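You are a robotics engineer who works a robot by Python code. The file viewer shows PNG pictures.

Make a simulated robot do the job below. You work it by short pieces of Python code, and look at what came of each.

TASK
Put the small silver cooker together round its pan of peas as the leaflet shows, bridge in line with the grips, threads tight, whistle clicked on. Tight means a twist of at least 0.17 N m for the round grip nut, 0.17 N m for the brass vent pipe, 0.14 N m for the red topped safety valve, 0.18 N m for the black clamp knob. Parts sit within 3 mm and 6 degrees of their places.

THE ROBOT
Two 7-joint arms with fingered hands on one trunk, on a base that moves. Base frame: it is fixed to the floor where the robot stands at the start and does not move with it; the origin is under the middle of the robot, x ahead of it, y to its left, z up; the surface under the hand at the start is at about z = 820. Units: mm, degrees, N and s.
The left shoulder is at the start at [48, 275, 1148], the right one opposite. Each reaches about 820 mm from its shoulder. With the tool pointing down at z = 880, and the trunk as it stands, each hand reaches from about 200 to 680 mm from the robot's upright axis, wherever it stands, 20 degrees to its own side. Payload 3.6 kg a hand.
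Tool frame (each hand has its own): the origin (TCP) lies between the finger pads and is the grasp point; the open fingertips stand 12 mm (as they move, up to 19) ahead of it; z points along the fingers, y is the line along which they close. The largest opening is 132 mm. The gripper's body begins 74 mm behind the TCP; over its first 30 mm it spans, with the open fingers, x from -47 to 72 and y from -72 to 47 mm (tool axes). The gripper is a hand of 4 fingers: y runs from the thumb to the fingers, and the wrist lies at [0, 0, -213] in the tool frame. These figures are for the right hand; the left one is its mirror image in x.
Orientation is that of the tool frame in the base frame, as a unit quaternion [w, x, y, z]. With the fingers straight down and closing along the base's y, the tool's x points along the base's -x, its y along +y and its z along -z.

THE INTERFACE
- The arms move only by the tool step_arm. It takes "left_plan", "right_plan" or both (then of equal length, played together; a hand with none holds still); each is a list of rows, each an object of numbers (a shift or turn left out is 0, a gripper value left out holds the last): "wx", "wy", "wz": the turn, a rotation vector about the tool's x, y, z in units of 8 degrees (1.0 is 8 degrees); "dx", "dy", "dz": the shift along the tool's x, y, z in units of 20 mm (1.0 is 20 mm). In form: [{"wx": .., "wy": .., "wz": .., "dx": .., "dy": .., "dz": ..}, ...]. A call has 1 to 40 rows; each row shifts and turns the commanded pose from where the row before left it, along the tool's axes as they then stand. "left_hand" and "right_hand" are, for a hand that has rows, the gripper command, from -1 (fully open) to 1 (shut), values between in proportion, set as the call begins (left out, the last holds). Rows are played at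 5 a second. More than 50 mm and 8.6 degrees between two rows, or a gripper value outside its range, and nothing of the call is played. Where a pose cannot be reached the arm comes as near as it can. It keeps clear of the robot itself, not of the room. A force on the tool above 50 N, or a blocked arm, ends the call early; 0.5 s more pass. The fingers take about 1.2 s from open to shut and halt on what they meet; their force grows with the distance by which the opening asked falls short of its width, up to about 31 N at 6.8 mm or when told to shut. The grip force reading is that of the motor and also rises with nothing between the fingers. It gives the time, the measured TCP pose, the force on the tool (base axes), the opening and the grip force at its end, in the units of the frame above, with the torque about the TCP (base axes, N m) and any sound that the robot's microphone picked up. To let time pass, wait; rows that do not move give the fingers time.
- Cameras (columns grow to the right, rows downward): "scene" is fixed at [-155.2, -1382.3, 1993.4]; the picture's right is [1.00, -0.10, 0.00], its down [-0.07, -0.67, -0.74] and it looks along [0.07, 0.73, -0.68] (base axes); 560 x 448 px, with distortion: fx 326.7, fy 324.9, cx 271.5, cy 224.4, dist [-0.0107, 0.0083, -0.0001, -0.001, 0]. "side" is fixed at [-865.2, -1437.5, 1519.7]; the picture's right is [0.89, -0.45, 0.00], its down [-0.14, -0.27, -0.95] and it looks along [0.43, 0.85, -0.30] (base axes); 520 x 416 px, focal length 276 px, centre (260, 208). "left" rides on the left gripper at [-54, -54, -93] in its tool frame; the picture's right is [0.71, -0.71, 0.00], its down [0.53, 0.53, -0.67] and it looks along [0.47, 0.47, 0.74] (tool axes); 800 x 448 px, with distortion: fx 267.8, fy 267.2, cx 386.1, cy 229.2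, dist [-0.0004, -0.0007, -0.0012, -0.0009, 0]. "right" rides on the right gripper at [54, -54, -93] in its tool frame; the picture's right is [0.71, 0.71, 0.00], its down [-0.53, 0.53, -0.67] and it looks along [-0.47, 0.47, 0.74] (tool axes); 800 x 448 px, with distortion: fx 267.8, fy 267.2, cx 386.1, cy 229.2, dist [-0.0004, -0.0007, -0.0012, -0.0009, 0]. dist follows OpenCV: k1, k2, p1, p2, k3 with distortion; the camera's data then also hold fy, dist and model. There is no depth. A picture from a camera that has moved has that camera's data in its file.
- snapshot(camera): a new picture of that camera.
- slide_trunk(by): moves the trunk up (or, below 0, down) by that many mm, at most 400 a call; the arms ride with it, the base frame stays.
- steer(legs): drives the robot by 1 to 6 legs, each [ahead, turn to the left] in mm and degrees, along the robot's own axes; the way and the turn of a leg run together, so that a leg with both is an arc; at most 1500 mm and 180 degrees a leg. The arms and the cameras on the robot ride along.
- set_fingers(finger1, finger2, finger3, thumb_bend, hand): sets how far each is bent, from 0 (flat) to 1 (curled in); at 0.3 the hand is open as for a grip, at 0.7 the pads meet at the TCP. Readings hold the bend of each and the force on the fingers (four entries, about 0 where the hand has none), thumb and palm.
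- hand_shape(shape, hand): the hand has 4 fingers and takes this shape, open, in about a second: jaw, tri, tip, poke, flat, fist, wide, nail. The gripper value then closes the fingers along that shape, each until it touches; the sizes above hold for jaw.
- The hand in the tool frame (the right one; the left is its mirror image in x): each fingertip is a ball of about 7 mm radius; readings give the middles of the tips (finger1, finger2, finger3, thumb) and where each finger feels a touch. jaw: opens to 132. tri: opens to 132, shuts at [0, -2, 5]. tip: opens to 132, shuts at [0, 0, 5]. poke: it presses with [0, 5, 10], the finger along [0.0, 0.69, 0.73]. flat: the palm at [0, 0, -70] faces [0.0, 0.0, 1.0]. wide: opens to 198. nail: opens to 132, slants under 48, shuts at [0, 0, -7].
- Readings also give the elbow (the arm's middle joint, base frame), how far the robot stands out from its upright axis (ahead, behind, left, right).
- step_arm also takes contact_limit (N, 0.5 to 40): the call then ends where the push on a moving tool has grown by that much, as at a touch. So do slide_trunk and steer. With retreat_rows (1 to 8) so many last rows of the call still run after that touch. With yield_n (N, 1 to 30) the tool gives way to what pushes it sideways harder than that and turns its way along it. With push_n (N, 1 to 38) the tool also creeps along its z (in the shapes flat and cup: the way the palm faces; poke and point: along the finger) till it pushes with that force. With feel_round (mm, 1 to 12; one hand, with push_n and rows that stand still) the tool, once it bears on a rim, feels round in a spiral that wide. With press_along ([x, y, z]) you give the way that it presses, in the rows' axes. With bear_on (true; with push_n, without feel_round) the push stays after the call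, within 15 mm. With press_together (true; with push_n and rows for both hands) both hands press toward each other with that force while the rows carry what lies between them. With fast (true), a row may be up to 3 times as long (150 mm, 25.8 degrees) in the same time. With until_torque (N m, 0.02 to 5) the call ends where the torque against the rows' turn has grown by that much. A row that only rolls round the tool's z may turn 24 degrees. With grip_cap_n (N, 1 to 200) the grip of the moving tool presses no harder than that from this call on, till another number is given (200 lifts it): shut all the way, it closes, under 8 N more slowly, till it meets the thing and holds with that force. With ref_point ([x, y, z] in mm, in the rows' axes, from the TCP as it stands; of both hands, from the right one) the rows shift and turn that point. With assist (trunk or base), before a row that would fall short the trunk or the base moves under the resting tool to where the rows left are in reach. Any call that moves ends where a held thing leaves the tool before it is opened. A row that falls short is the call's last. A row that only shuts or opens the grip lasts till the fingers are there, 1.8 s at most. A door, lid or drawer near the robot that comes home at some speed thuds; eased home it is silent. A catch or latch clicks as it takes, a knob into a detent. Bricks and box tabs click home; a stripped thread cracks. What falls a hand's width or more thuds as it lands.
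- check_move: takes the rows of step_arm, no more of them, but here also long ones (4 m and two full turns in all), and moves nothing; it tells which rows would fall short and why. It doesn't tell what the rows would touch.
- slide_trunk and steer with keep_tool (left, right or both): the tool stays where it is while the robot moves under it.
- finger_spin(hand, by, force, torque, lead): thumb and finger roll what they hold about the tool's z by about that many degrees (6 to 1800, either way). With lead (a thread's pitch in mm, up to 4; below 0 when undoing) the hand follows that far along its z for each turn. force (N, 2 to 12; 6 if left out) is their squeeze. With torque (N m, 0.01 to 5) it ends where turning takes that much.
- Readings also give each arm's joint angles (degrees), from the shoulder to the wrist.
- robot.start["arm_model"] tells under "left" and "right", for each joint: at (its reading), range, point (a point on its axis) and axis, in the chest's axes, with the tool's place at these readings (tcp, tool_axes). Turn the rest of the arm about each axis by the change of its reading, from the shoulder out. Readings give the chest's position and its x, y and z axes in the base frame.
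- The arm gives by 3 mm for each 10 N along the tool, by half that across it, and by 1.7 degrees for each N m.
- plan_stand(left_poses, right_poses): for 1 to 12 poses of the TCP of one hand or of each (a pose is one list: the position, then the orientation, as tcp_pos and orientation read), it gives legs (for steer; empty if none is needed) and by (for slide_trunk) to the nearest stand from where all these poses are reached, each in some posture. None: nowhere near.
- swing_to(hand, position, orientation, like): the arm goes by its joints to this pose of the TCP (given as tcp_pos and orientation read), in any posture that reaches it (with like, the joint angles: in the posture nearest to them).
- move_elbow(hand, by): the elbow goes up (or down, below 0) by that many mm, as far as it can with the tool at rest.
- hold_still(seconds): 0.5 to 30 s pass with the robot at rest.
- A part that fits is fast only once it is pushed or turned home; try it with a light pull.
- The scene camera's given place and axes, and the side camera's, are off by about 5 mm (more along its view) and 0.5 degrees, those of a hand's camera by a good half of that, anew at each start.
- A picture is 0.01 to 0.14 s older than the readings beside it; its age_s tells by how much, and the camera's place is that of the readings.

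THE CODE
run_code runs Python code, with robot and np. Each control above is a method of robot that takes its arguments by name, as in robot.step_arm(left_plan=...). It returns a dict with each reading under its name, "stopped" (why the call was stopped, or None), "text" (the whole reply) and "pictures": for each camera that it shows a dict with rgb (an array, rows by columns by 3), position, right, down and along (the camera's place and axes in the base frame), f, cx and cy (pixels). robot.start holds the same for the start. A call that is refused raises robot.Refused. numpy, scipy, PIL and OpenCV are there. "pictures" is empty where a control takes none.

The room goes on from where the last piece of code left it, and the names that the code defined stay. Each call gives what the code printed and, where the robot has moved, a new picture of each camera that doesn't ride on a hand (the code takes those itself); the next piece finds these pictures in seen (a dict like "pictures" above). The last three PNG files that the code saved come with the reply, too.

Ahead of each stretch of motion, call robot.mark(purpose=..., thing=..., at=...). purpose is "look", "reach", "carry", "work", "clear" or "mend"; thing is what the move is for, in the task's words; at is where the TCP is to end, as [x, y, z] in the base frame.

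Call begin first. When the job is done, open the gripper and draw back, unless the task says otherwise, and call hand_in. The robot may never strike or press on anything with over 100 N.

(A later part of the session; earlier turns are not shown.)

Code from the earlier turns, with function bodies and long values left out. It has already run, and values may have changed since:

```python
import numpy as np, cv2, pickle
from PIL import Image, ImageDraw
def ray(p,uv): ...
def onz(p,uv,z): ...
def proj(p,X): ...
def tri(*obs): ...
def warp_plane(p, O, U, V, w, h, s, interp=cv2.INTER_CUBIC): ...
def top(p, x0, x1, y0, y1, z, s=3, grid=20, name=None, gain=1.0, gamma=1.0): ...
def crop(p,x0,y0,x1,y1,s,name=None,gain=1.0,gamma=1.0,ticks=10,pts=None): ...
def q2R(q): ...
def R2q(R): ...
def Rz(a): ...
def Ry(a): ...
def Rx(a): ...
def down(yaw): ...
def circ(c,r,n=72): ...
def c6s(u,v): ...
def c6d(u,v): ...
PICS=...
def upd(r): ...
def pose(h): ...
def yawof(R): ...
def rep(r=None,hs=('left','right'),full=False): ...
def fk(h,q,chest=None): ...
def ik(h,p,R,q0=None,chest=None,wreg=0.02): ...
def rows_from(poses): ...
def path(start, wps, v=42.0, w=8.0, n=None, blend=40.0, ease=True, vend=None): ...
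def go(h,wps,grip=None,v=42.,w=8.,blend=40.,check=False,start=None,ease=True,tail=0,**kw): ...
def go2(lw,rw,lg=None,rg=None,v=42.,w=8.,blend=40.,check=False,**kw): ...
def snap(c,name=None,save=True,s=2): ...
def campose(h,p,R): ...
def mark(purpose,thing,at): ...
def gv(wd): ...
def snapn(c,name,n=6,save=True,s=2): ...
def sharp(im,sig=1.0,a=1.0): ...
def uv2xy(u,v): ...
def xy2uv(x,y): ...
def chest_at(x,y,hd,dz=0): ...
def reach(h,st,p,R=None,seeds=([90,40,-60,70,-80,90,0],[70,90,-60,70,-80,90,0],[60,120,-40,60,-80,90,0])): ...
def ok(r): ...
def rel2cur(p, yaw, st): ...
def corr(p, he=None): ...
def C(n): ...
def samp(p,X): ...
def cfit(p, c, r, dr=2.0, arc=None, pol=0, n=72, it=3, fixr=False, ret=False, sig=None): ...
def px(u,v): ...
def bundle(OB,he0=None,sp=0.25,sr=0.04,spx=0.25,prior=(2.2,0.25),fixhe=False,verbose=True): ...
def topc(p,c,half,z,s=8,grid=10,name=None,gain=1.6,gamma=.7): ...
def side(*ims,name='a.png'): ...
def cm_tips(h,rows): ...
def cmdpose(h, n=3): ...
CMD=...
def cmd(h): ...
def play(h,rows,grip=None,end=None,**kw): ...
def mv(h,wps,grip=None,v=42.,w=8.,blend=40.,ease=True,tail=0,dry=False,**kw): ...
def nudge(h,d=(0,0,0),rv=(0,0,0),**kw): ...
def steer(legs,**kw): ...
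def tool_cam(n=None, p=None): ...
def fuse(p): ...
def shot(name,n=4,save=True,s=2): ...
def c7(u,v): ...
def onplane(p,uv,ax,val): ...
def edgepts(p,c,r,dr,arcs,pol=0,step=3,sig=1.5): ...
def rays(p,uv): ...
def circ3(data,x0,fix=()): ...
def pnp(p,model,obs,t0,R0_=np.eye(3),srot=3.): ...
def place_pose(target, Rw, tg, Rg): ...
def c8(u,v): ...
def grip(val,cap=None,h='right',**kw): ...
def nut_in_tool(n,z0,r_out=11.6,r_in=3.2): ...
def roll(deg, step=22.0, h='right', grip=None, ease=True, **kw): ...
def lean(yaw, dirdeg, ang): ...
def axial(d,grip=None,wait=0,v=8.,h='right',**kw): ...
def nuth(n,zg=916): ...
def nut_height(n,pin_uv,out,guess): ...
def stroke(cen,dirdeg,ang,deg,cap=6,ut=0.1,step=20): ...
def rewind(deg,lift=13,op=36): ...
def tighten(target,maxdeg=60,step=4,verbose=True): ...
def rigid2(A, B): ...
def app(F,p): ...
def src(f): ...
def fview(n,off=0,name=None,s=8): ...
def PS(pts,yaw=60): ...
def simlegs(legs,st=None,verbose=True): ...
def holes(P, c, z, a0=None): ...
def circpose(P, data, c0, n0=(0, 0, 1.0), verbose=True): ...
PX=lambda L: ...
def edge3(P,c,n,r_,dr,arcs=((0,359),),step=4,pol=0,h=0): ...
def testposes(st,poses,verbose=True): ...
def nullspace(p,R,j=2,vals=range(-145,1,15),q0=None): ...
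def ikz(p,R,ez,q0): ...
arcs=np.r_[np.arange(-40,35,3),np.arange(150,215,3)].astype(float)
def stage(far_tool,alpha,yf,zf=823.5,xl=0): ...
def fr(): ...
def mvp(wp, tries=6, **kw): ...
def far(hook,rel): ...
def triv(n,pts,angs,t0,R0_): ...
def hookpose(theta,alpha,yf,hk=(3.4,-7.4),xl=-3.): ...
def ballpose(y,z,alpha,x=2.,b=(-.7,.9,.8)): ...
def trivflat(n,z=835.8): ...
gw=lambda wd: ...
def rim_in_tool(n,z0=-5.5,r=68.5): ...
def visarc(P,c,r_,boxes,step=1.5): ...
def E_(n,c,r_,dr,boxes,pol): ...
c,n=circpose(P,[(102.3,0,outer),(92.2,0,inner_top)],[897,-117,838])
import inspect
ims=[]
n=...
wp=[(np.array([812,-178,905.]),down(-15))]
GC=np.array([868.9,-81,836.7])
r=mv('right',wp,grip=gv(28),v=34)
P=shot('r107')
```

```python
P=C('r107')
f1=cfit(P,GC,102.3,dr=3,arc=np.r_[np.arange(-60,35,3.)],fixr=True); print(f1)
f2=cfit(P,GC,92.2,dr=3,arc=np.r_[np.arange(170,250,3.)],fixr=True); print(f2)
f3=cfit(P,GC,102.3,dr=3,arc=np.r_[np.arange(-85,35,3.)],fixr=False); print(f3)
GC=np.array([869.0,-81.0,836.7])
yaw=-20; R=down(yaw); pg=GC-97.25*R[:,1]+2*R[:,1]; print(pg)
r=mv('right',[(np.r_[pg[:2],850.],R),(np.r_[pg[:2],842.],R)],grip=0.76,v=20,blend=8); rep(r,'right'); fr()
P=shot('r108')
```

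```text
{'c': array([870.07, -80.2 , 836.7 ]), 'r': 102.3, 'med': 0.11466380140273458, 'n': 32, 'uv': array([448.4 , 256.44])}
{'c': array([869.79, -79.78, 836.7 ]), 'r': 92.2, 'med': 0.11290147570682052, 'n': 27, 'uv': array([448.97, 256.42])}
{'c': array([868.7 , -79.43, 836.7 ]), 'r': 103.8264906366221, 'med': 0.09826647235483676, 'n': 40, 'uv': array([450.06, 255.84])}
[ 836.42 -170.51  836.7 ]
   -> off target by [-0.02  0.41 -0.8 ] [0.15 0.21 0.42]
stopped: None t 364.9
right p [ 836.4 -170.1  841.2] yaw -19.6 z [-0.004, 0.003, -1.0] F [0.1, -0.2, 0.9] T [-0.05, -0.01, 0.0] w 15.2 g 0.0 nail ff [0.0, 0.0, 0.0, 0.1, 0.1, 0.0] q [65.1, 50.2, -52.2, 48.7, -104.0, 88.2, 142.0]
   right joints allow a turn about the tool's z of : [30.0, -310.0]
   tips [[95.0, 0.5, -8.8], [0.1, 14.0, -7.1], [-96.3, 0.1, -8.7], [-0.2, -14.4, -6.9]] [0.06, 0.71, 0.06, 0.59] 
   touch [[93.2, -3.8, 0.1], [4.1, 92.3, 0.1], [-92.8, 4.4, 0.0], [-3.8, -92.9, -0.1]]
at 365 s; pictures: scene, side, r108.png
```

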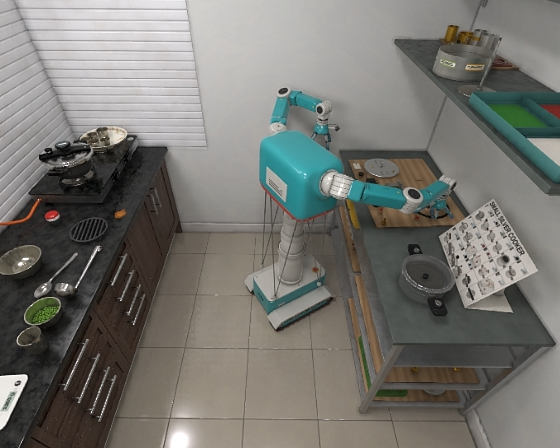

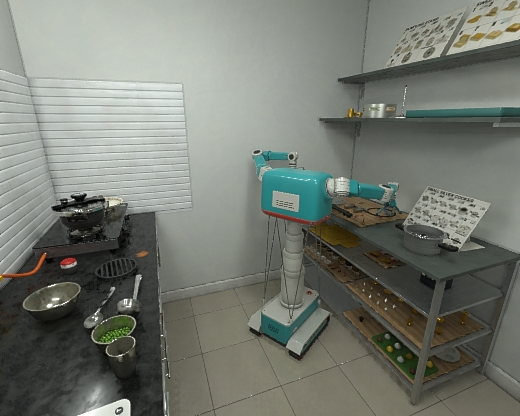

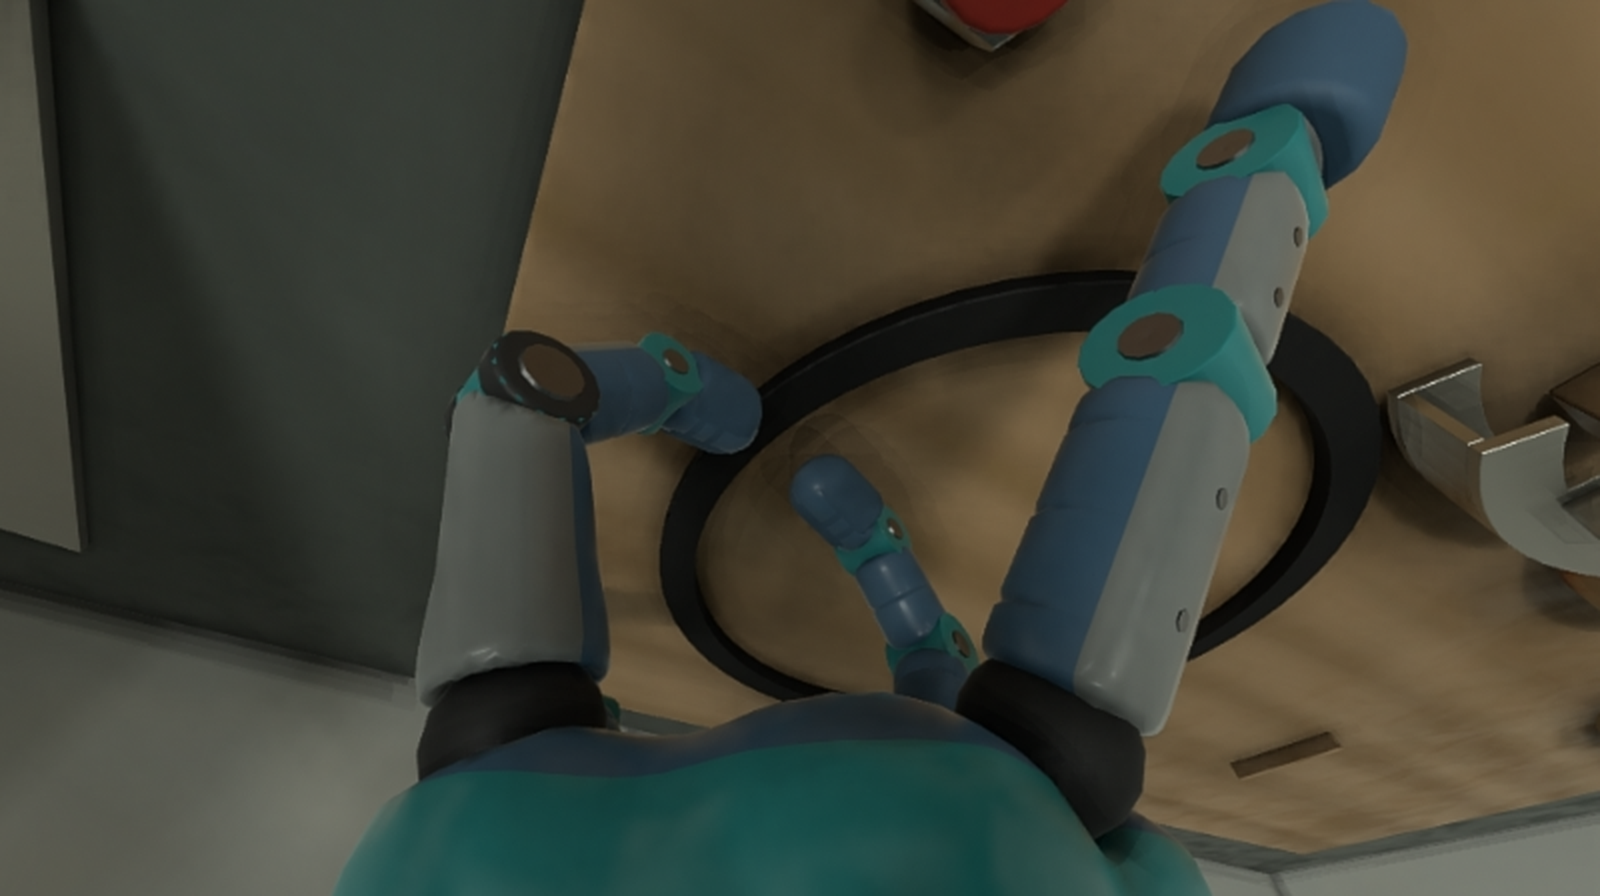

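```python
P=C('r108')
a1=visarc(P,GC,102.3,[(640,470,720,660),(1320,330,1400,560)]); a2=visarc(P,GC,92.2,[(770,300,1080,420),(690,470,760,660)])
print(a1.min(),a1.max(),a2.min(),a2.max())
print(cfit(P,GC,92.2,dr=2.5,arc=np.arange(195,250,2.),fixr=True))
top(P,790,890,-220,-120,836.7,s=10,grid=10,name='a.png',gain=2.2,gamma=.7)
print(P['tp'][0])
```

```text
124.5 321.0 208.5 324.0
{'c': array([869.09, -80.75, 836.7 ]), 'r': 92.2, 'med': 0.031437585119746814, 'n': 23, 'uv': array([490.76, 295.28])}
[ 835.88 -169.31  841.38]
at 365 s; pictures: a.png
```

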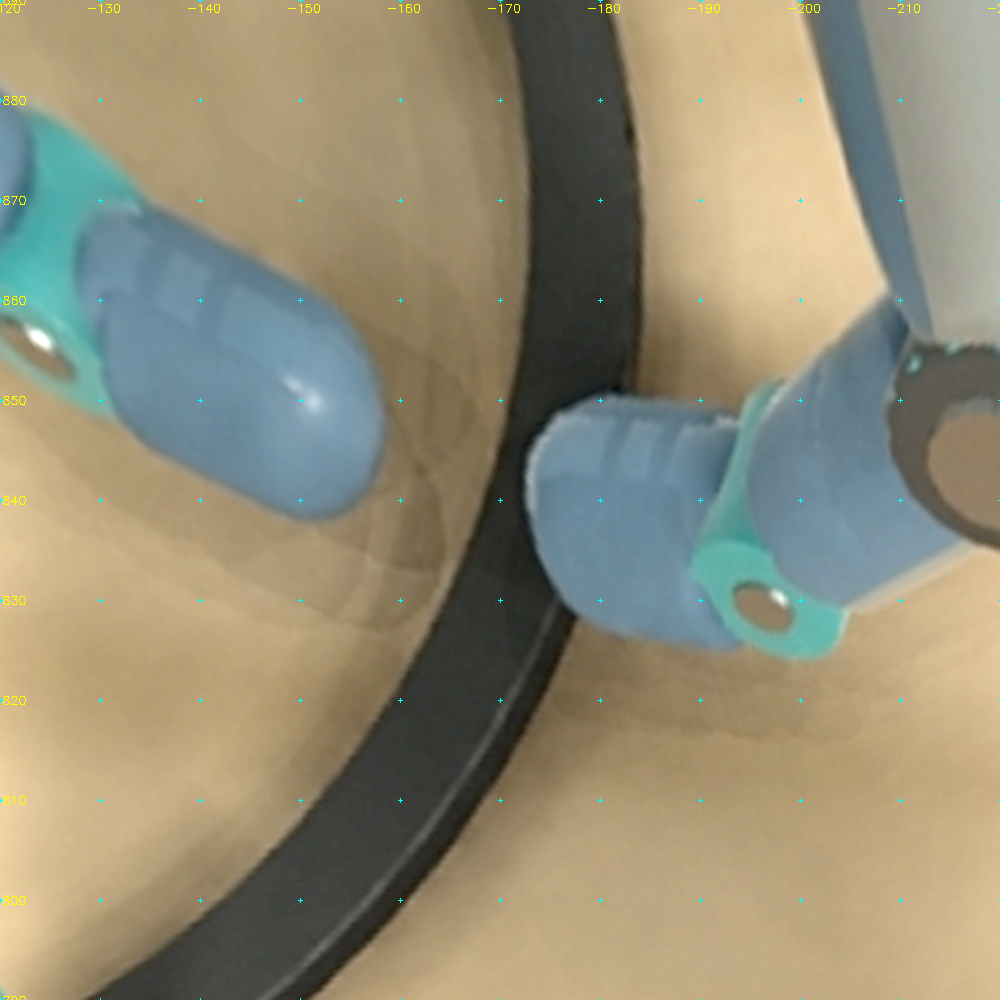

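```python
p,R=cmd('right')
r=mv('right',[(np.r_[(p-2.7*R[:,1])[:2],838.5],R),(np.r_[(p-2.7*R[:,1])[:2],828.],R)],v=3,blend=1,ease=False,contact_limit=3); rep(r,'right'); fr()
print(r['text'][:300])
```

```text
-> off target by [-0.1   2.14  2.2 ] [0.   0.   0.19]
stopped: stopped in row 5 (right hand): the force on the tool changed by as much as was asked; the commanded pose now lies on the row's line, as far along as the tool got t 366.8
right p [ 835.4 -170.9  830.2] yaw -19.8 z [0.0, 0.0, -1.0] F [0.1, 0.4, 2.3] T [-0.02, 0.02, 0.0] w 16.1 g 0.0 nail ff [0.1, 0.9, 0.0, 0.0, 1.6, 0.0] q [64.0, 49.8, -52.4, 48.4, -104.2, 86.8, 141.7]
   right_touch : [None, [0.4, 14.5, -0.3], None, [0.3, -13.9, -0.7]]
   right joints allow a turn about the tool's z of : [30.0, -310.0]
   stopped in row 5 (right hand) : the force on the tool changed by as much as was asked; the commanded pose now lies on the row's line, as far along as the tool got
   tips [[95.0, 0.5, -8.8], [0.1, 14.0, -7.1], [-96.3, 0.1, -8.7], [0.5, -14.3, -7.3]] [0.06, 0.71, 0.06, 0.59] 
   touch [None, [0.4, 14.5, -0.3], None, [0.3, -13.9, -0.7]]
time_s: 366.8
left_tcp_pos: [319.6, 327.5, 1031.5]
left_orientation: [-0.001, -0.206, 0.979, -0.001]
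left_force: [0.0, 0.5, 0.0]
left_torque: [-0.03, -0.01, 0.0]
left_width: 132.0
left_grip_force: 0.1
left_shape: jaw
left_bend: [0.3, 0.3, 0.3, 0.3]
left_finger forces: [0.0, 0.1, 0.0, 0.0, 0.1, 0.1]
at 367 s; pictures: scene, side
```

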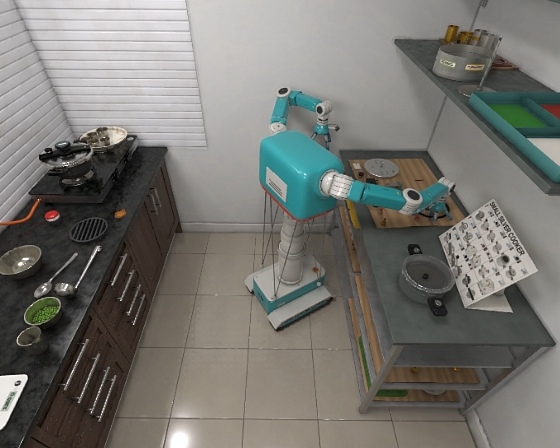

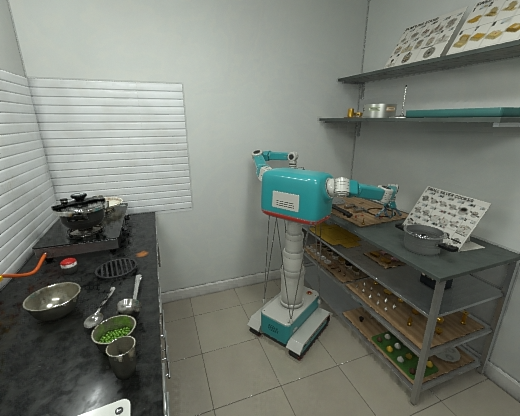

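```python
r=upd(robot.step_arm(right_plan=[dict(dx=0.)],right_hand=1.0,grip_cap_n=8,push_n=3)); CMD.pop('right',None); rep(r,'right'); fr()
P=shot('r109',save=False)
side(crop(P,330,160,470,290,6,gain=2,gamma=.7),name='a.png')
```

```text
stopped: None t 367.5
right p [ 834.  -173.5  830.7] yaw -19.8 z [-0.002, 0.002, -1.0] F [-0.7, -1.2, 2.4] T [-0.01, -0.02, 0.0] w 7.6 g 6.8 nail ff [0.1, 2.1, 0.0, 0.0, 3.1, 0.0] q [63.8, 50.0, -52.4, 48.7, -104.1, 86.8, 141.8]
   right_touch : [None, [-0.2, 8.4, -4.2], None, [-0.2, -6.1, -3.7]]
   right joints allow a turn about the tool's z of : [30.0, -310.0]
   tips [[94.7, 0.1, -8.0], [0.5, 11.3, -7.2], [-96.3, 0.1, -8.7], [-0.8, -9.5, -7.1]] [0.06, 0.73, 0.06, 0.62] 
   touch [None, [-0.2, 8.4, -4.2], None, [-0.2, -6.1, -3.7]]
at 367 s; pictures: scene, side, a.png
```

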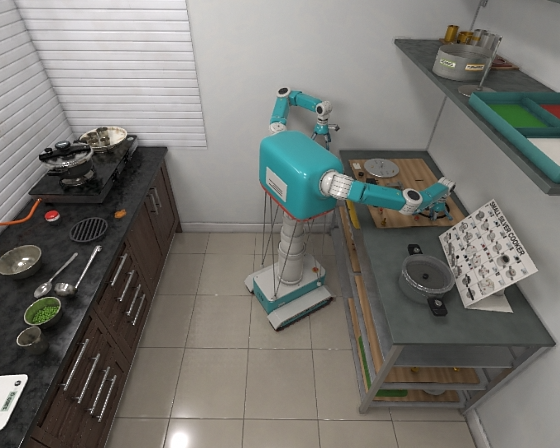

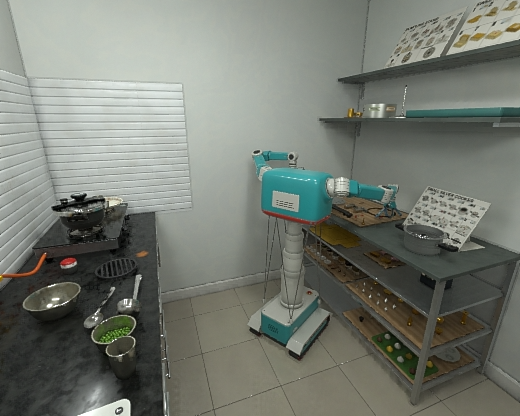

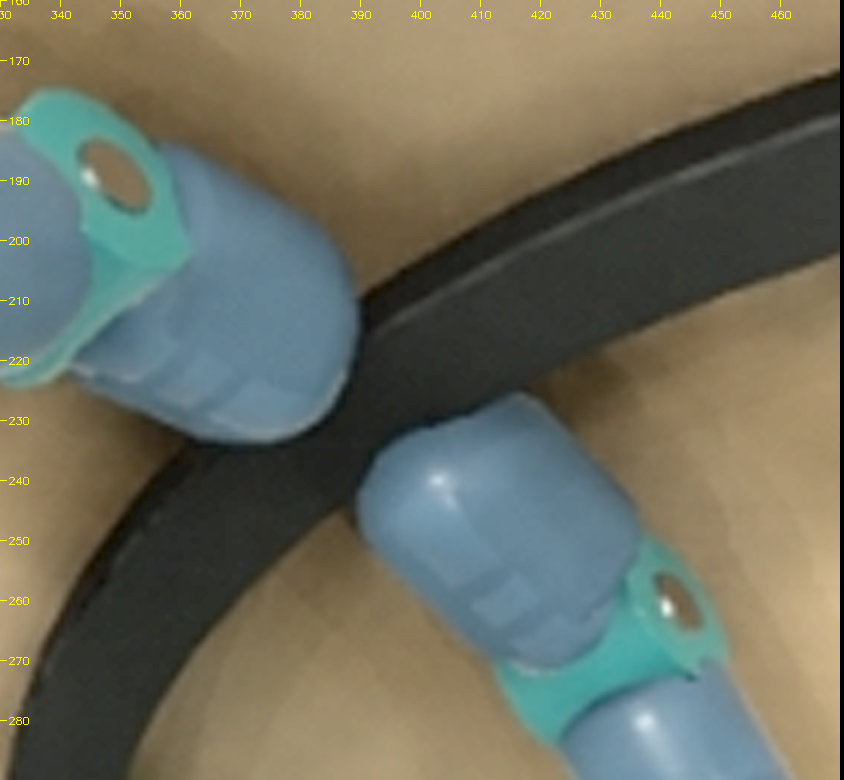

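```python
r=upd(robot.step_arm(right_plan=[dict(dx=0.)]*3,push_n=10)); CMD.pop('right',None); rep(r,'right'); fr()
r=upd(robot.step_arm(right_plan=[dict(dx=0.)]*2,right_hand=1.0,grip_cap_n=24,push_n=10)); CMD.pop('right',None); rep(r,'right'); fr()
r=axial(-18,v=6); rep(r,'right'); fr()
P=shot('r110')
```

```text
stopped: None t 368.2
right p [ 834.  -172.   827.5] yaw -19.7 z [-0.007, 0.007, -1.0] F [-0.7, -0.3, 9.2] T [0.09, 0.28, 0.03] w 8.0 g 8.5 nail ff [5.9, 6.4, 2.7, 0.1, 6.7, 0.0] q [64.0, 49.6, -52.3, 47.7, -103.9, 86.8, 141.2]
   left_mean force : [-0.29, 0.15, 0.07]
   right_mean force : [-1.02, -0.1, 6.7]
   right_touch : [[91.1, -0.2, 0.1], [-0.5, 5.3, -4.3], [-93.4, -0.1, -1.8], [0.8, -5.7, -5.7]]
   right joints allow a turn about the tool's z of : [30.0, -310.0]
   tips [[91.7, -0.7, -5.0], [0.2, 8.4, -8.2], [-92.8, 0.5, -7.3], [0.6, -9.8, -7.6]] [0.1, 0.74, 0.09, 0.61] 
   touch [[91.1, -0.2, 0.1], [-0.5, 5.3, -4.3], [-93.4, -0.1, -1.8], [0.8, -5.7, -5.7]]
stopped: None t 369.1
right p [ 834.  -171.9  827.5] yaw -19.7 z [-0.003, 0.009, -1.0] F [-1.2, -0.8, 10.8] T [0.03, 0.15, 0.03] w 7.2 g 24.2 nail ff [3.7, 21.2, 2.1, 0.0, 22.0, 0.0] q [63.9, 49.7, -52.3, 48.0, -104.0, 86.6, 141.3]
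   left_mean force : [0.07, -0.22, -0.07]
   right_mean force : [-1.49, -0.36, 9.32]
   right_touch : [[90.9, -0.1, -0.7], [0.2, 4.4, -1.7], [-93.5, 0.5, -2.3], [0.8, -6.1, -2.9]]
   right joints allow a turn about the tool's z of : [30.0, -310.0]
   tips [[91.7, -0.7, -5.0], [0.2, 8.4, -8.2], [-92.8, 0.5, -7.3], [0.6, -9.8, -7.6]] [0.11, 0.74, 0.09, 0.62] 
   touch [[90.9, -0.1, -0.7], [0.2, 4.4, -1.7], [-93.5, 0.5, -2.3], [0.8, -6.1, -2.9]]
stopped: None t 370.2
right p [ 836.3 -172.8  841.9] yaw -20.0 z [-0.002, 0.002, -1.0] F [0.7, 0.2, -0.5] T [-0.03, 0.03, -0.01] w 5.9 g 23.6 nail ff [0.0, 19.4, 0.0, 0.0, 19.1, 0.0] q [64.9, 50.5, -52.3, 49.0, -103.8, 88.0, 142.1]
   right_touch : [None, [1.3, 5.2, -2.8], None, [0.8, -4.8, -2.6]]
   right joints allow a turn about the tool's z of : [30.0, -310.0]
   tips [[83.2, 0.0, 0.9], [0.0, 10.5, -7.7], [-83.7, -0.6, 0.4], [0.2, -9.4, -7.9]] [0.18, 0.74, 0.19, 0.62] 
   touch [None, [1.3, 5.2, -2.8], None, [0.8, -4.8, -2.6]]
at 370 s; pictures: scene, side, r110.png
```

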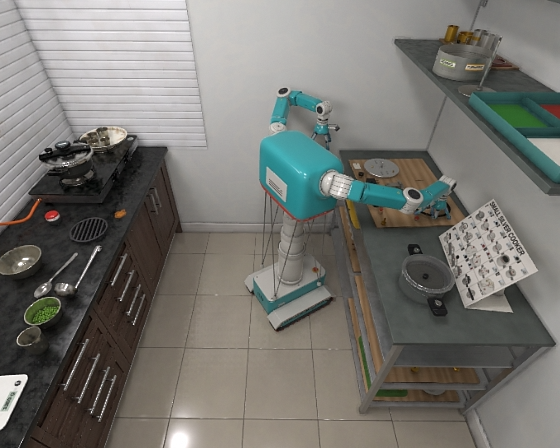

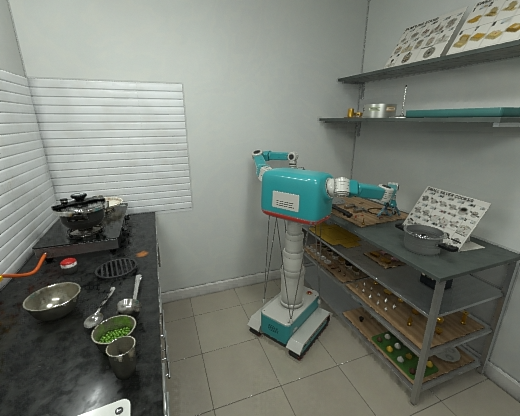

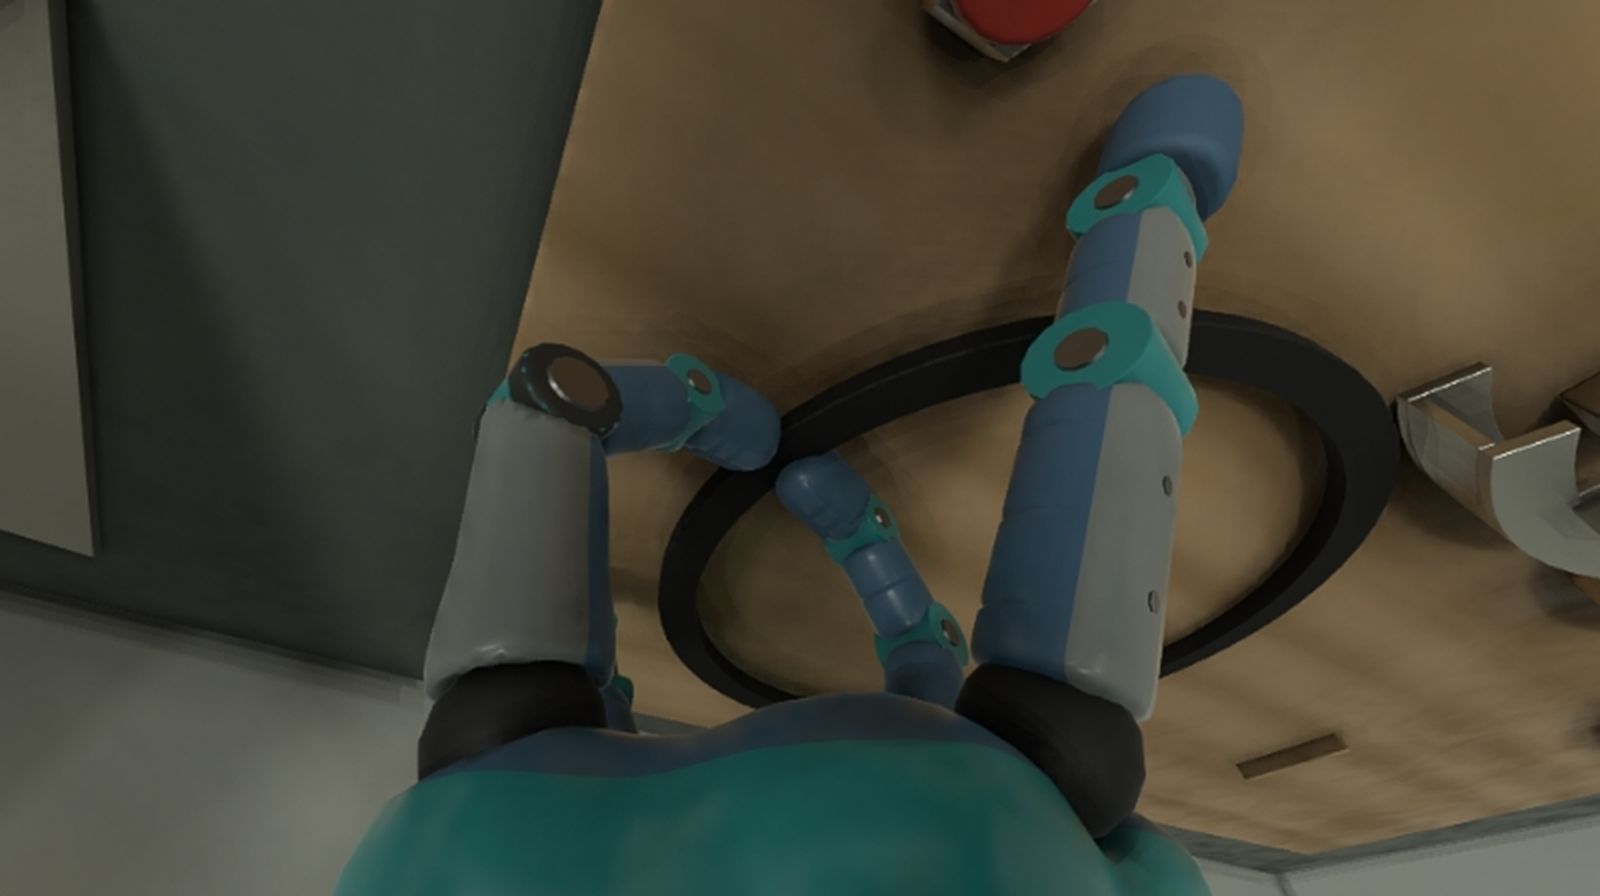

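```python
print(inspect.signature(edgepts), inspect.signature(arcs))
def ringedges(P,c,n,r_,angs,dr=2.5,pol=0,h=0.):
    # edge points of a circle in a tilted plane; returns uv
    n=np.array(n,float)/np.linalg.norm(n); e1=np.cross([0,1,0],n); e1/=np.linalg.norm(e1); e2=np.cross(n,e1); out=[]
    g=P['f32'].mean(2) if P['f32'].ndim==3 else P['f32']
    from scipy.ndimage import map_coordinates, gaussian_filter1d
    ds=np.linspace(-dr,dr,61)
    for a in np.radians(angs):
        X=np.array(c)+h*n+(r_+ds)[:,None]*(np.cos(a)*e1+np.sin(a)*e2); uv=proj(P,X)
        if uv.min()<1 or uv[:,0].max()>798 or uv[:,1].max()>446: continue
        s=map_coordinates(g,[uv[:,1],uv[:,0]],order=3); d=gaussian_filter1d(s,2,order=1)
        d=d*pol if pol else np.abs(d); k=np.argmax(d)
        if 2<k<58: out.append(uv[k])
    return np.array(out)
def ringvis(P,c,n,r_,boxes,step=2.):
    n=np.array(n,float)/np.linalg.norm(n); e1=np.cross([0,1,0],n); e1/=np.linalg.norm(e1); e2=np.cross(n,e1)
    a=np.arange(0,360,step); uv=2*proj(P,np.array(c)+r_*(np.cos(np.radians(a))[:,None]*e1+np.sin(np.radians(a))[:,None]*e2)); m=np.zeros(len(a),bool)
    for x0,y0,x1,y1 in boxes: m|=(uv[:,0]>x0)&(uv[:,0]<x1)&(uv[:,1]>y0)&(uv[:,1]<y1)
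    return a[m]
def gasketfit(P,c,n,show=None):
    for dr in (5,2.5,1.5):
        ai=ringvis(P,c,n,92.2,[(860,360,1010,470),(1205,370,1280,420),(692,520,770,570)])
        ao=ringvis(P,c,n,102.3,[(640,590,735,700),(1180,480,1400,690),(1330,370,1420,500)])
        ui=ringedges(P,c,n,92.2,ai,dr,-1); uo=ringedges(P,c,n,102.3,ao,dr,1)
        c,n=circpose(P,[(92.2,0,ui),(102.3,0,uo)],c,n,verbose=dr<2)
    if show: crop(P,300,130,720,380,3.6,name=show,gain=1.8,gamma=.7,ticks=20,pts=np.vstack([ui,uo]))
    return c,n
P=C('r110'); p,R=P['tp']
c,n=gasketfit(P,p+97.25*R[:,1]-2*np.array([0,0,-1.])-np.array([0,0,3.]),[0.01,0.03,1],'a.png')
print('tool frame',R.T@(c-p),R.T@n)
print('near top',c-97.25*R[:,1]+[0,0,97.25*(n@R[:,1])],'far top',c+97.25*R[:,1]-[0,0,97.25*(n@R[:,1])])
```

```text
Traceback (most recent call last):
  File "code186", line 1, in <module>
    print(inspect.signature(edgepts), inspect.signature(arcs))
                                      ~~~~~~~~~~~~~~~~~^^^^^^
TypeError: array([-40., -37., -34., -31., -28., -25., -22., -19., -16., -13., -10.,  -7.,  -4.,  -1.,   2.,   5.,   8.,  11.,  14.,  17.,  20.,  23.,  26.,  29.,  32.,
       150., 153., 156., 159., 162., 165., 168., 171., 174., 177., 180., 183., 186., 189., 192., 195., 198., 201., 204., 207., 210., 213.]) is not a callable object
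at 370 s; pictures: none, as the robot has not moved
```

```python
from scipy.ndimage import map_coordinates, gaussian_filter1d
def ringedges(P,c,n,r_,angs,dr=2.5,pol=0,h=0.):
    n=np.array(n,float)/np.linalg.norm(n); e1=np.cross([0,1,0],n); e1/=np.linalg.norm(e1); e2=np.cross(n,e1); out=[]
    g=P['f32'].mean(2) if P['f32'].ndim==3 else P['f32']
    ds=np.linspace(-dr,dr,61)
    for a in np.radians(angs):
        X=np.array(c)+h*n+(r_+ds)[:,None]*(np.cos(a)*e1+np.sin(a)*e2); uv=proj(P,X)
        if uv.min()<1 or uv[:,0].max()>798 or uv[:,1].max()>446: continue
        s=map_coordinates(g,[uv[:,1],uv[:,0]],order=1); d=gaussian_filter1d(s,4,order=1,mode='nearest')
        d=d*pol if pol else np.abs(d); k=np.argmax(d)
        if 2<k<58: out.append(uv[k])
    return np.array(out)
def ringvis(P,c,n,r_,boxes,step=2.):
    n=np.array(n,float)/np.linalg.norm(n); e1=np.cross([0,1,0],n); e1/=np.linalg.norm(e1); e2=np.cross(n,e1)
    a=np.arange(0,360,step); uv=2*proj(P,np.array(c)+r_*(np.cos(np.radians(a))[:,None]*e1+np.sin(np.radians(a))[:,None]*e2)); m=np.zeros(len(a),bool)
    for x0,y0,x1,y1 in boxes: m|=(uv[:,0]>x0)&(uv[:,0]<x1)&(uv[:,1]>y0)&(uv[:,1]<y1)
    return a[m]
def gasketfit(P,c,n,show=None):
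    for dr in (5,2.5,1.5):
        ai=ringvis(P,c,n,92.2,[(860,360,1010,470),(1205,370,1280,420),(692,520,770,570)])
        ao=ringvis(P,c,n,102.3,[(640,590,735,700),(1180,480,1400,690),(1330,370,1420,500)])
        ui=ringedges(P,c,n,92.2,ai,dr,-1); uo=ringedges(P,c,n,102.3,ao,dr,1)
        c,n=circpose(P,[(92.2,0,ui),(102.3,0,uo)],c,n,verbose=dr<2)
    if show: crop(P,300,130,720,380,3.6,name=show,gain=1.8,gamma=.7,ticks=20,pts=np.vstack([ui,uo]))
    return c,n
P=C('r110'); p,R=P['tp']
c,n=gasketfit(P,p+97.25*R[:,1]+np.array([0,0,2.]),[0.01,0.03,1],'a.png')
print('tool frame',R.T@(c-p),R.T@n)
print('near top',c-97.25*R[:,1]+[0,0,97.25*(n@R[:,1])],'far top',c+97.25*R[:,1]-[0,0,97.25*(n@R[:,1])])
```

```text
c [871.5  -81.91 844.1 ] n [0.02 0.04 1.  ] tilt 2.6 toward 58 res 1.58
tool frame [-2.54 97.16 -3.02] [-0.01  0.05 -1.  ]
near top [ 838.32 -173.33  848.43] far top [904.68   9.5  839.78]
at 370 s; pictures: a.png
```

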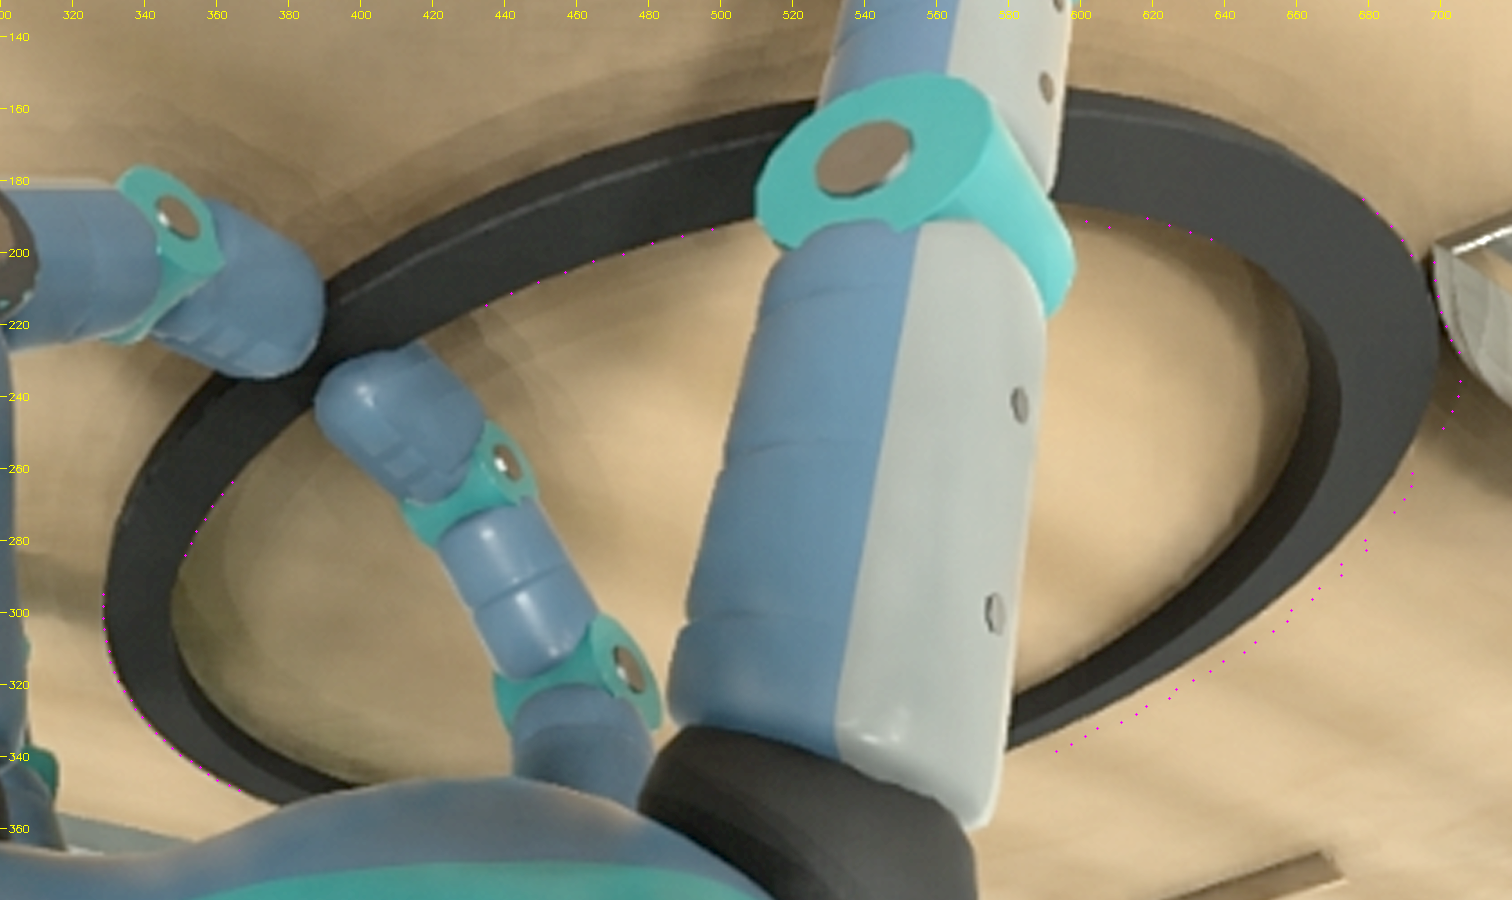

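```python
c,n=gasketfit(P,np.array([870.5,-81.5,842.]),[0.02,0.055,1],'a.png')
print('tool frame',R.T@(c-p),R.T@n)
print('near top',c-97.25*R[:,1]+[0,0,97.25*(n@R[:,1])],'far top',c+97.25*R[:,1]-[0,0,97.25*(n@R[:,1])])
print(proj(P,np.array([0,0,0.])+p), px(780,460))
```

```text
c [871.54 -81.79 842.67] n [0.02 0.06 1.  ] tilt 3.5 toward 70 res 1.33
tool frame [-2.54 97.29 -1.59] [ 0.    0.06 -1.  ]
near top [ 838.36 -173.2   848.66] far top [904.72   9.63 836.69]
[[388.19 218.77]] (389.75, 229.75)
at 370 s; pictures: a.png
```

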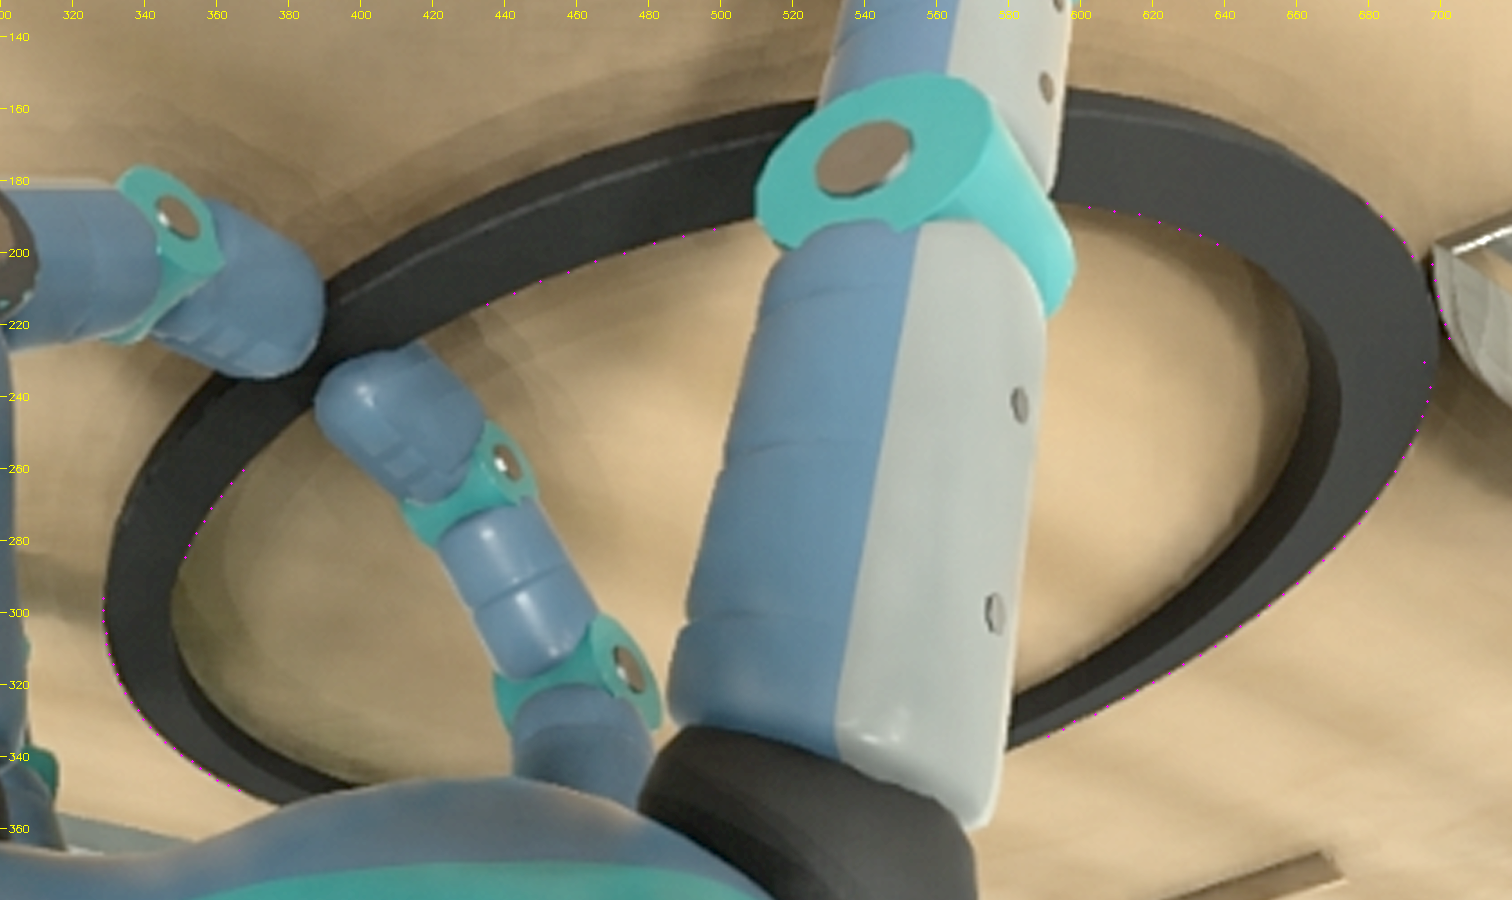

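```python
r=axial(-22,v=7); rep(r,'right'); fr()
P=shot('r111',save=False); p,R=P['tp']
def gfit2(P,show=None,t0s=(3,5,7,9,11,14)):
    p,R=P['tp']; best=None
    for t in t0s:
        s,c_=np.sin(np.radians(t)),np.cos(np.radians(t))
        c0=p+R@np.array([-2.5,97.25*c_,-7.3+97.25*s]); n0=R@np.array([0,s,-c_])
        try:
            c,n=c0,n0
            for dr in (4,2.5,1.5):
                ai=ringvis(P,c,n,92.2,[(860,330,1010,470),(1205,330,1280,420),(692,510,770,560)])
                ao=ringvis(P,c,n,102.3,[(640,590,735,700),(1180,480,1400,690)])
                ui=ringedges(P,c,n,92.2,ai,dr,-1); uo=ringedges(P,c,n,102.3,ao,dr,1)
                c,n=circpose(P,[(92.2,0,ui),(102.3,0,uo)],c,n,verbose=False)
            g=P['f32'].mean(2); sc=0
            e1=np.cross([0,1,0],n); e1/=np.linalg.norm(e1); e2=np.cross(n,e1)
            for r_,an,sg in ((92.2,ai,-1),(102.3,ao,1)):
                d=np.cos(np.radians(an))[:,None]*e1+np.sin(np.radians(an))[:,None]*e2
                u1=proj(P,c+(r_+1.2)*d); u0=proj(P,c+(r_-1.2)*d)
                sc+=sg*np.mean(map_coordinates(g,[u1[:,1],u1[:,0]],order=1)-map_coordinates(g,[u0[:,1],u0[:,0]],order=1))
            if best is None or sc>best[0]: best=(sc,c,n,ui,uo)
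        except Exception as e: pass
    sc,c,n,ui,uo=best; ct,nt=R.T@(c-p),R.T@n
    d=np.array([0,0,-1.])+n*n[2]; d/=np.linalg.norm(d)
    print('score %.1f'%sc,'c',c,'tool',ct,'droop %.1f'%np.degrees(np.arctan2(nt[1],-nt[2])),'roll %.1f'%np.degrees(np.arcsin(nt[0])),'top at pinch z %.1f'%(ct[2]-97.25*nt[1]),'lowest top',c+97.25*d)
    if show: crop(P,300,130,720,380,3.6,name=show,gain=1.8,gamma=.7,ticks=20,pts=np.vstack([ui,uo]))
    return c,n
c,n=gfit2(P,'a.png')
```

```text
stopped: None t 371.5
right p [ 835.1 -171.8  863.6] yaw -20.0 z [-0.002, 0.0, -1.0] F [0.8, -0.5, -0.4] T [-0.09, 0.01, 0.02] w 5.9 g 24.8 nail ff [0.1, 19.7, 0.0, 0.1, 19.5, 0.0] q [66.3, 52.0, -51.9, 51.0, -103.2, 90.5, 143.2]
   right_touch : [None, [0.8, 5.6, -3.0], None, [1.4, -4.6, -2.6]]
   right joints allow a turn about the tool's z of : [30.0, -310.0]
   tips [[83.2, 0.0, 0.9], [0.0, 10.5, -7.7], [-76.8, 0.0, 3.8], [0.2, -9.4, -7.9]] [0.18, 0.73, 0.27, 0.62] 
   touch [None, [0.8, 5.6, -3.0], None, [1.4, -4.6, -2.6]]
score 76.0 c [872.17 -80.72 858.6 ] tool [-4.01 97.89  5.28] droop 7.0 roll 0.6 top at pinch z -6.6 lowest top [899.72  11.79 846.71]
at 372 s; pictures: scene, side, a.png
```

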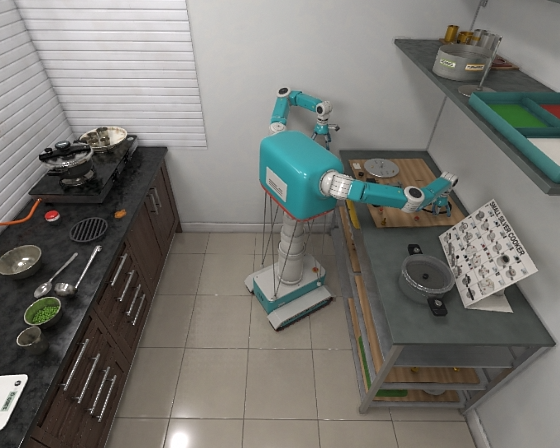

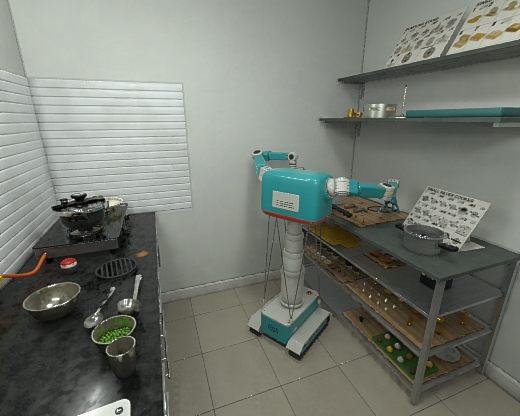

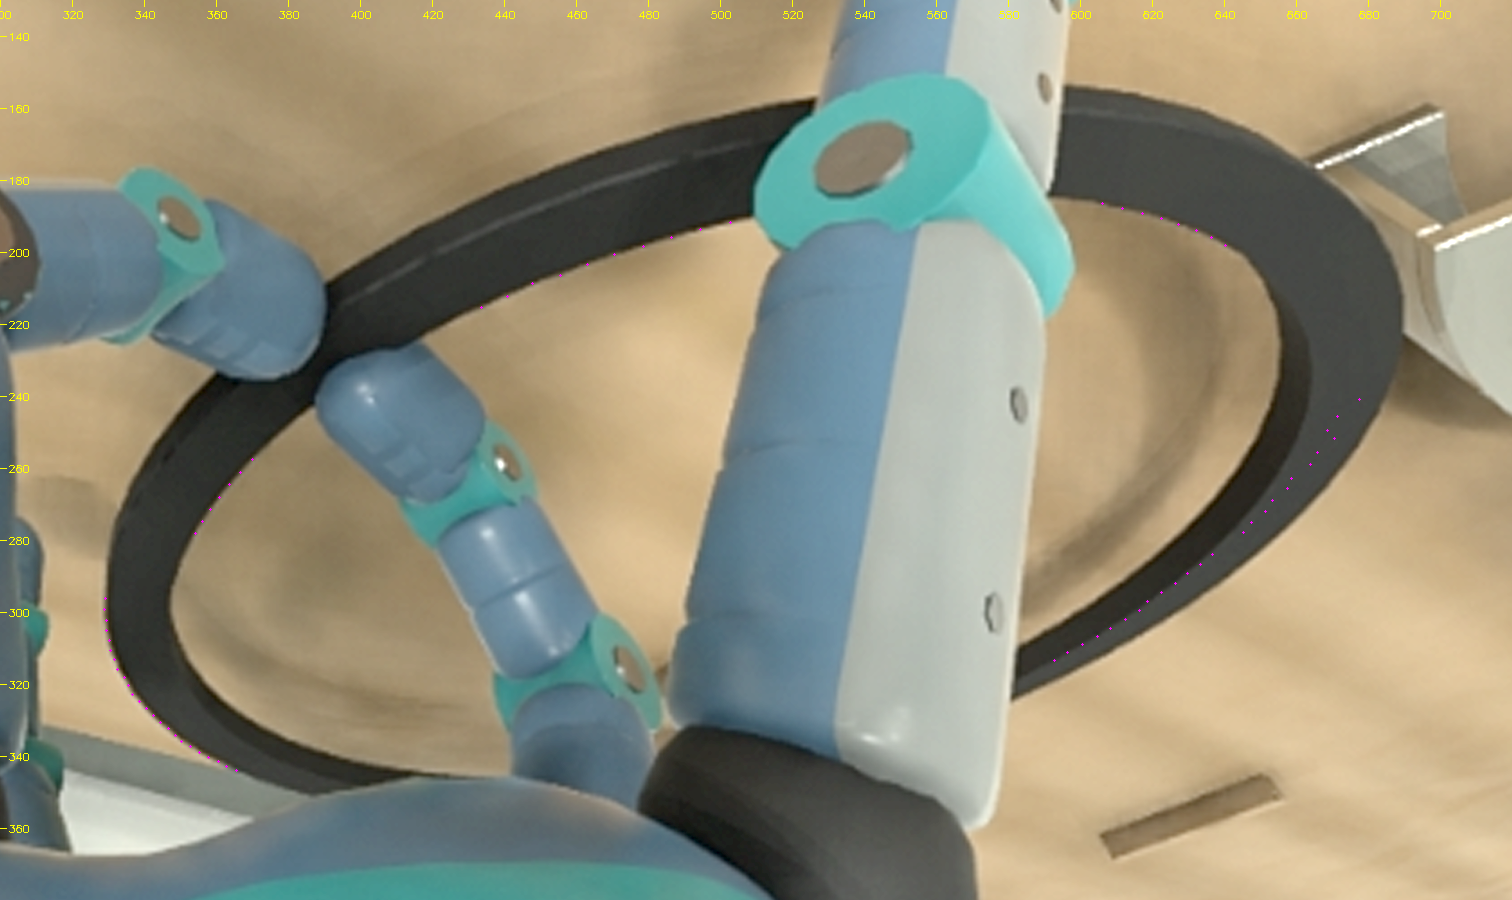

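```python
from scipy.optimize import minimize
from scipy.ndimage import gaussian_filter
def ringmask_boxes(): return None
def gfit3(P,x0,show=None,thr=None,boxes=None):
    # x: centre in the tool frame, droop and roll in degrees
    p,R=P['tp']; g=P['f32'].mean(2); g=np.clip(g,*(thr or (np.percentile(g,8)+12,np.percentile(g,8)+40)))
    def geo(x):
        n=np.array([np.sin(np.radians(x[4])),np.sin(np.radians(x[3])),0]); n[2]=-np.sqrt(1-n@n); return p+R@x[:3],R@n
    bi,bo=boxes or ([(860,330,1010,470),(1205,330,1280,420),(692,500,770,560)],[(640,590,760,690),(1175,470,1400,690)])
    c,n=geo(np.array(x0,float)); ai=ringvis(P,c,n,92.2,bi); ao=ringvis(P,c,n,102.3,bo)
    def pts(x,off):
        c,n=geo(x); e1=np.cross([0,1,0],n); e1/=np.linalg.norm(e1); e2=np.cross(n,e1); o=[]
        for r_,an,sg in ((92.2,ai,-1),(102.3,ao,1)):
            d=np.cos(np.radians(an))[:,None]*e1+np.sin(np.radians(an))[:,None]*e2; o.append(proj(P,c+(r_+sg*off)*d))
        return np.vstack(o)
    x=np.array(x0,float)
    for sig,off in ((3,3),(1.5,1.5),(.7,.7)):
        gs=gaussian_filter(g,sig); S=lambda u: map_coordinates(gs,[u[:,1],u[:,0]],order=1,mode='nearest')
        f=lambda x: -np.mean(S(pts(x,off))-S(pts(x,-off)))
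        x=minimize(f,x,method='Nelder-Mead',options=dict(initial_simplex=np.vstack([x,x+np.eye(5)*off*.5]),xatol=.01,fatol=1e-4,maxiter=1500)).x
    c,n=geo(x); d=np.array([0,0,-1.])+n*n[2]; d/=np.linalg.norm(d)
    print('x',np.round(x,2),'c',c,'tilt %.1f'%np.degrees(np.arccos(n[2])),'top at pinch z %.1f'%(x[2]-97.25*np.sin(np.radians(x[3]))),'lowest top',c+97.25*d)
    if show: crop(P,300,130,720,380,3.6,name=show,gain=1.8,gamma=.7,ticks=20,pts=pts(x,0))
    return x,c,n
x0,c,n=gfit3(C('r110'),[-2.5,97.2,-1.5,3.5,0])
x1,c,n=gfit3(C('r111'),[-2.5,97.2,3,6,0],'a.png')
mark('carry','gasket',[670,-595,960])
r=mv('right',[(np.array([828,-195,905.]),down(-20))],v=12); rep(r,'right'); fr()
P=shot('r112',save=False); x2,c,n=gfit3(P,x1,'b.png')
```

```text
x [-5.79 99.79 -1.2   4.32 -1.09] c [875.45 -80.54 842.29] tilt 4.4 top at pinch z -8.5 lowest top [932.6   -2.21 834.8 ]
x [-3.04 97.28  2.98  6.26 -0.16] c [871.06 -80.96 860.91] tilt 6.3 top at pinch z -7.6 lowest top [909.41   7.77 850.27]
   -> off target by [-1.2  0.5  1.7] [ 0.    0.   -0.04]
stopped: None t 373.1
right p [ 826.8 -194.5  906.7] yaw -20.0 z [0.0, 0.0, -1.0] F [-0.1, 0.0, -0.5] T [-0.01, 0.02, -0.04] w 5.9 g 23.9 nail ff [0.1, 19.6, 0.1, 0.1, 19.3, 0.0] q [66.9, 58.1, -50.3, 57.5, -100.9, 94.8, 144.4]
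   right_touch : [None, [0.7, 4.7, -3.0], None, [0.9, -5.4, -1.8]]
   right joints allow a turn about the tool's z of : [30.0, -310.0]
   tips [[83.2, 0.0, 0.9], [0.0, 10.5, -7.7], [-76.8, 0.0, 3.8], [0.2, -9.4, -7.9]] [0.18, 0.73, 0.27, 0.62] 
   touch [None, [0.7, 4.7, -3.0], None, [0.9, -5.4, -1.8]]
x [-3.23 97.36  2.91  6.03 -0.27] c [ 863.56 -104.08  903.52] tilt 6.1 top at pinch z -7.3 lowest top [902.11 -15.39 893.23]
at 373 s; pictures: scene, side, a.png, b.png
```

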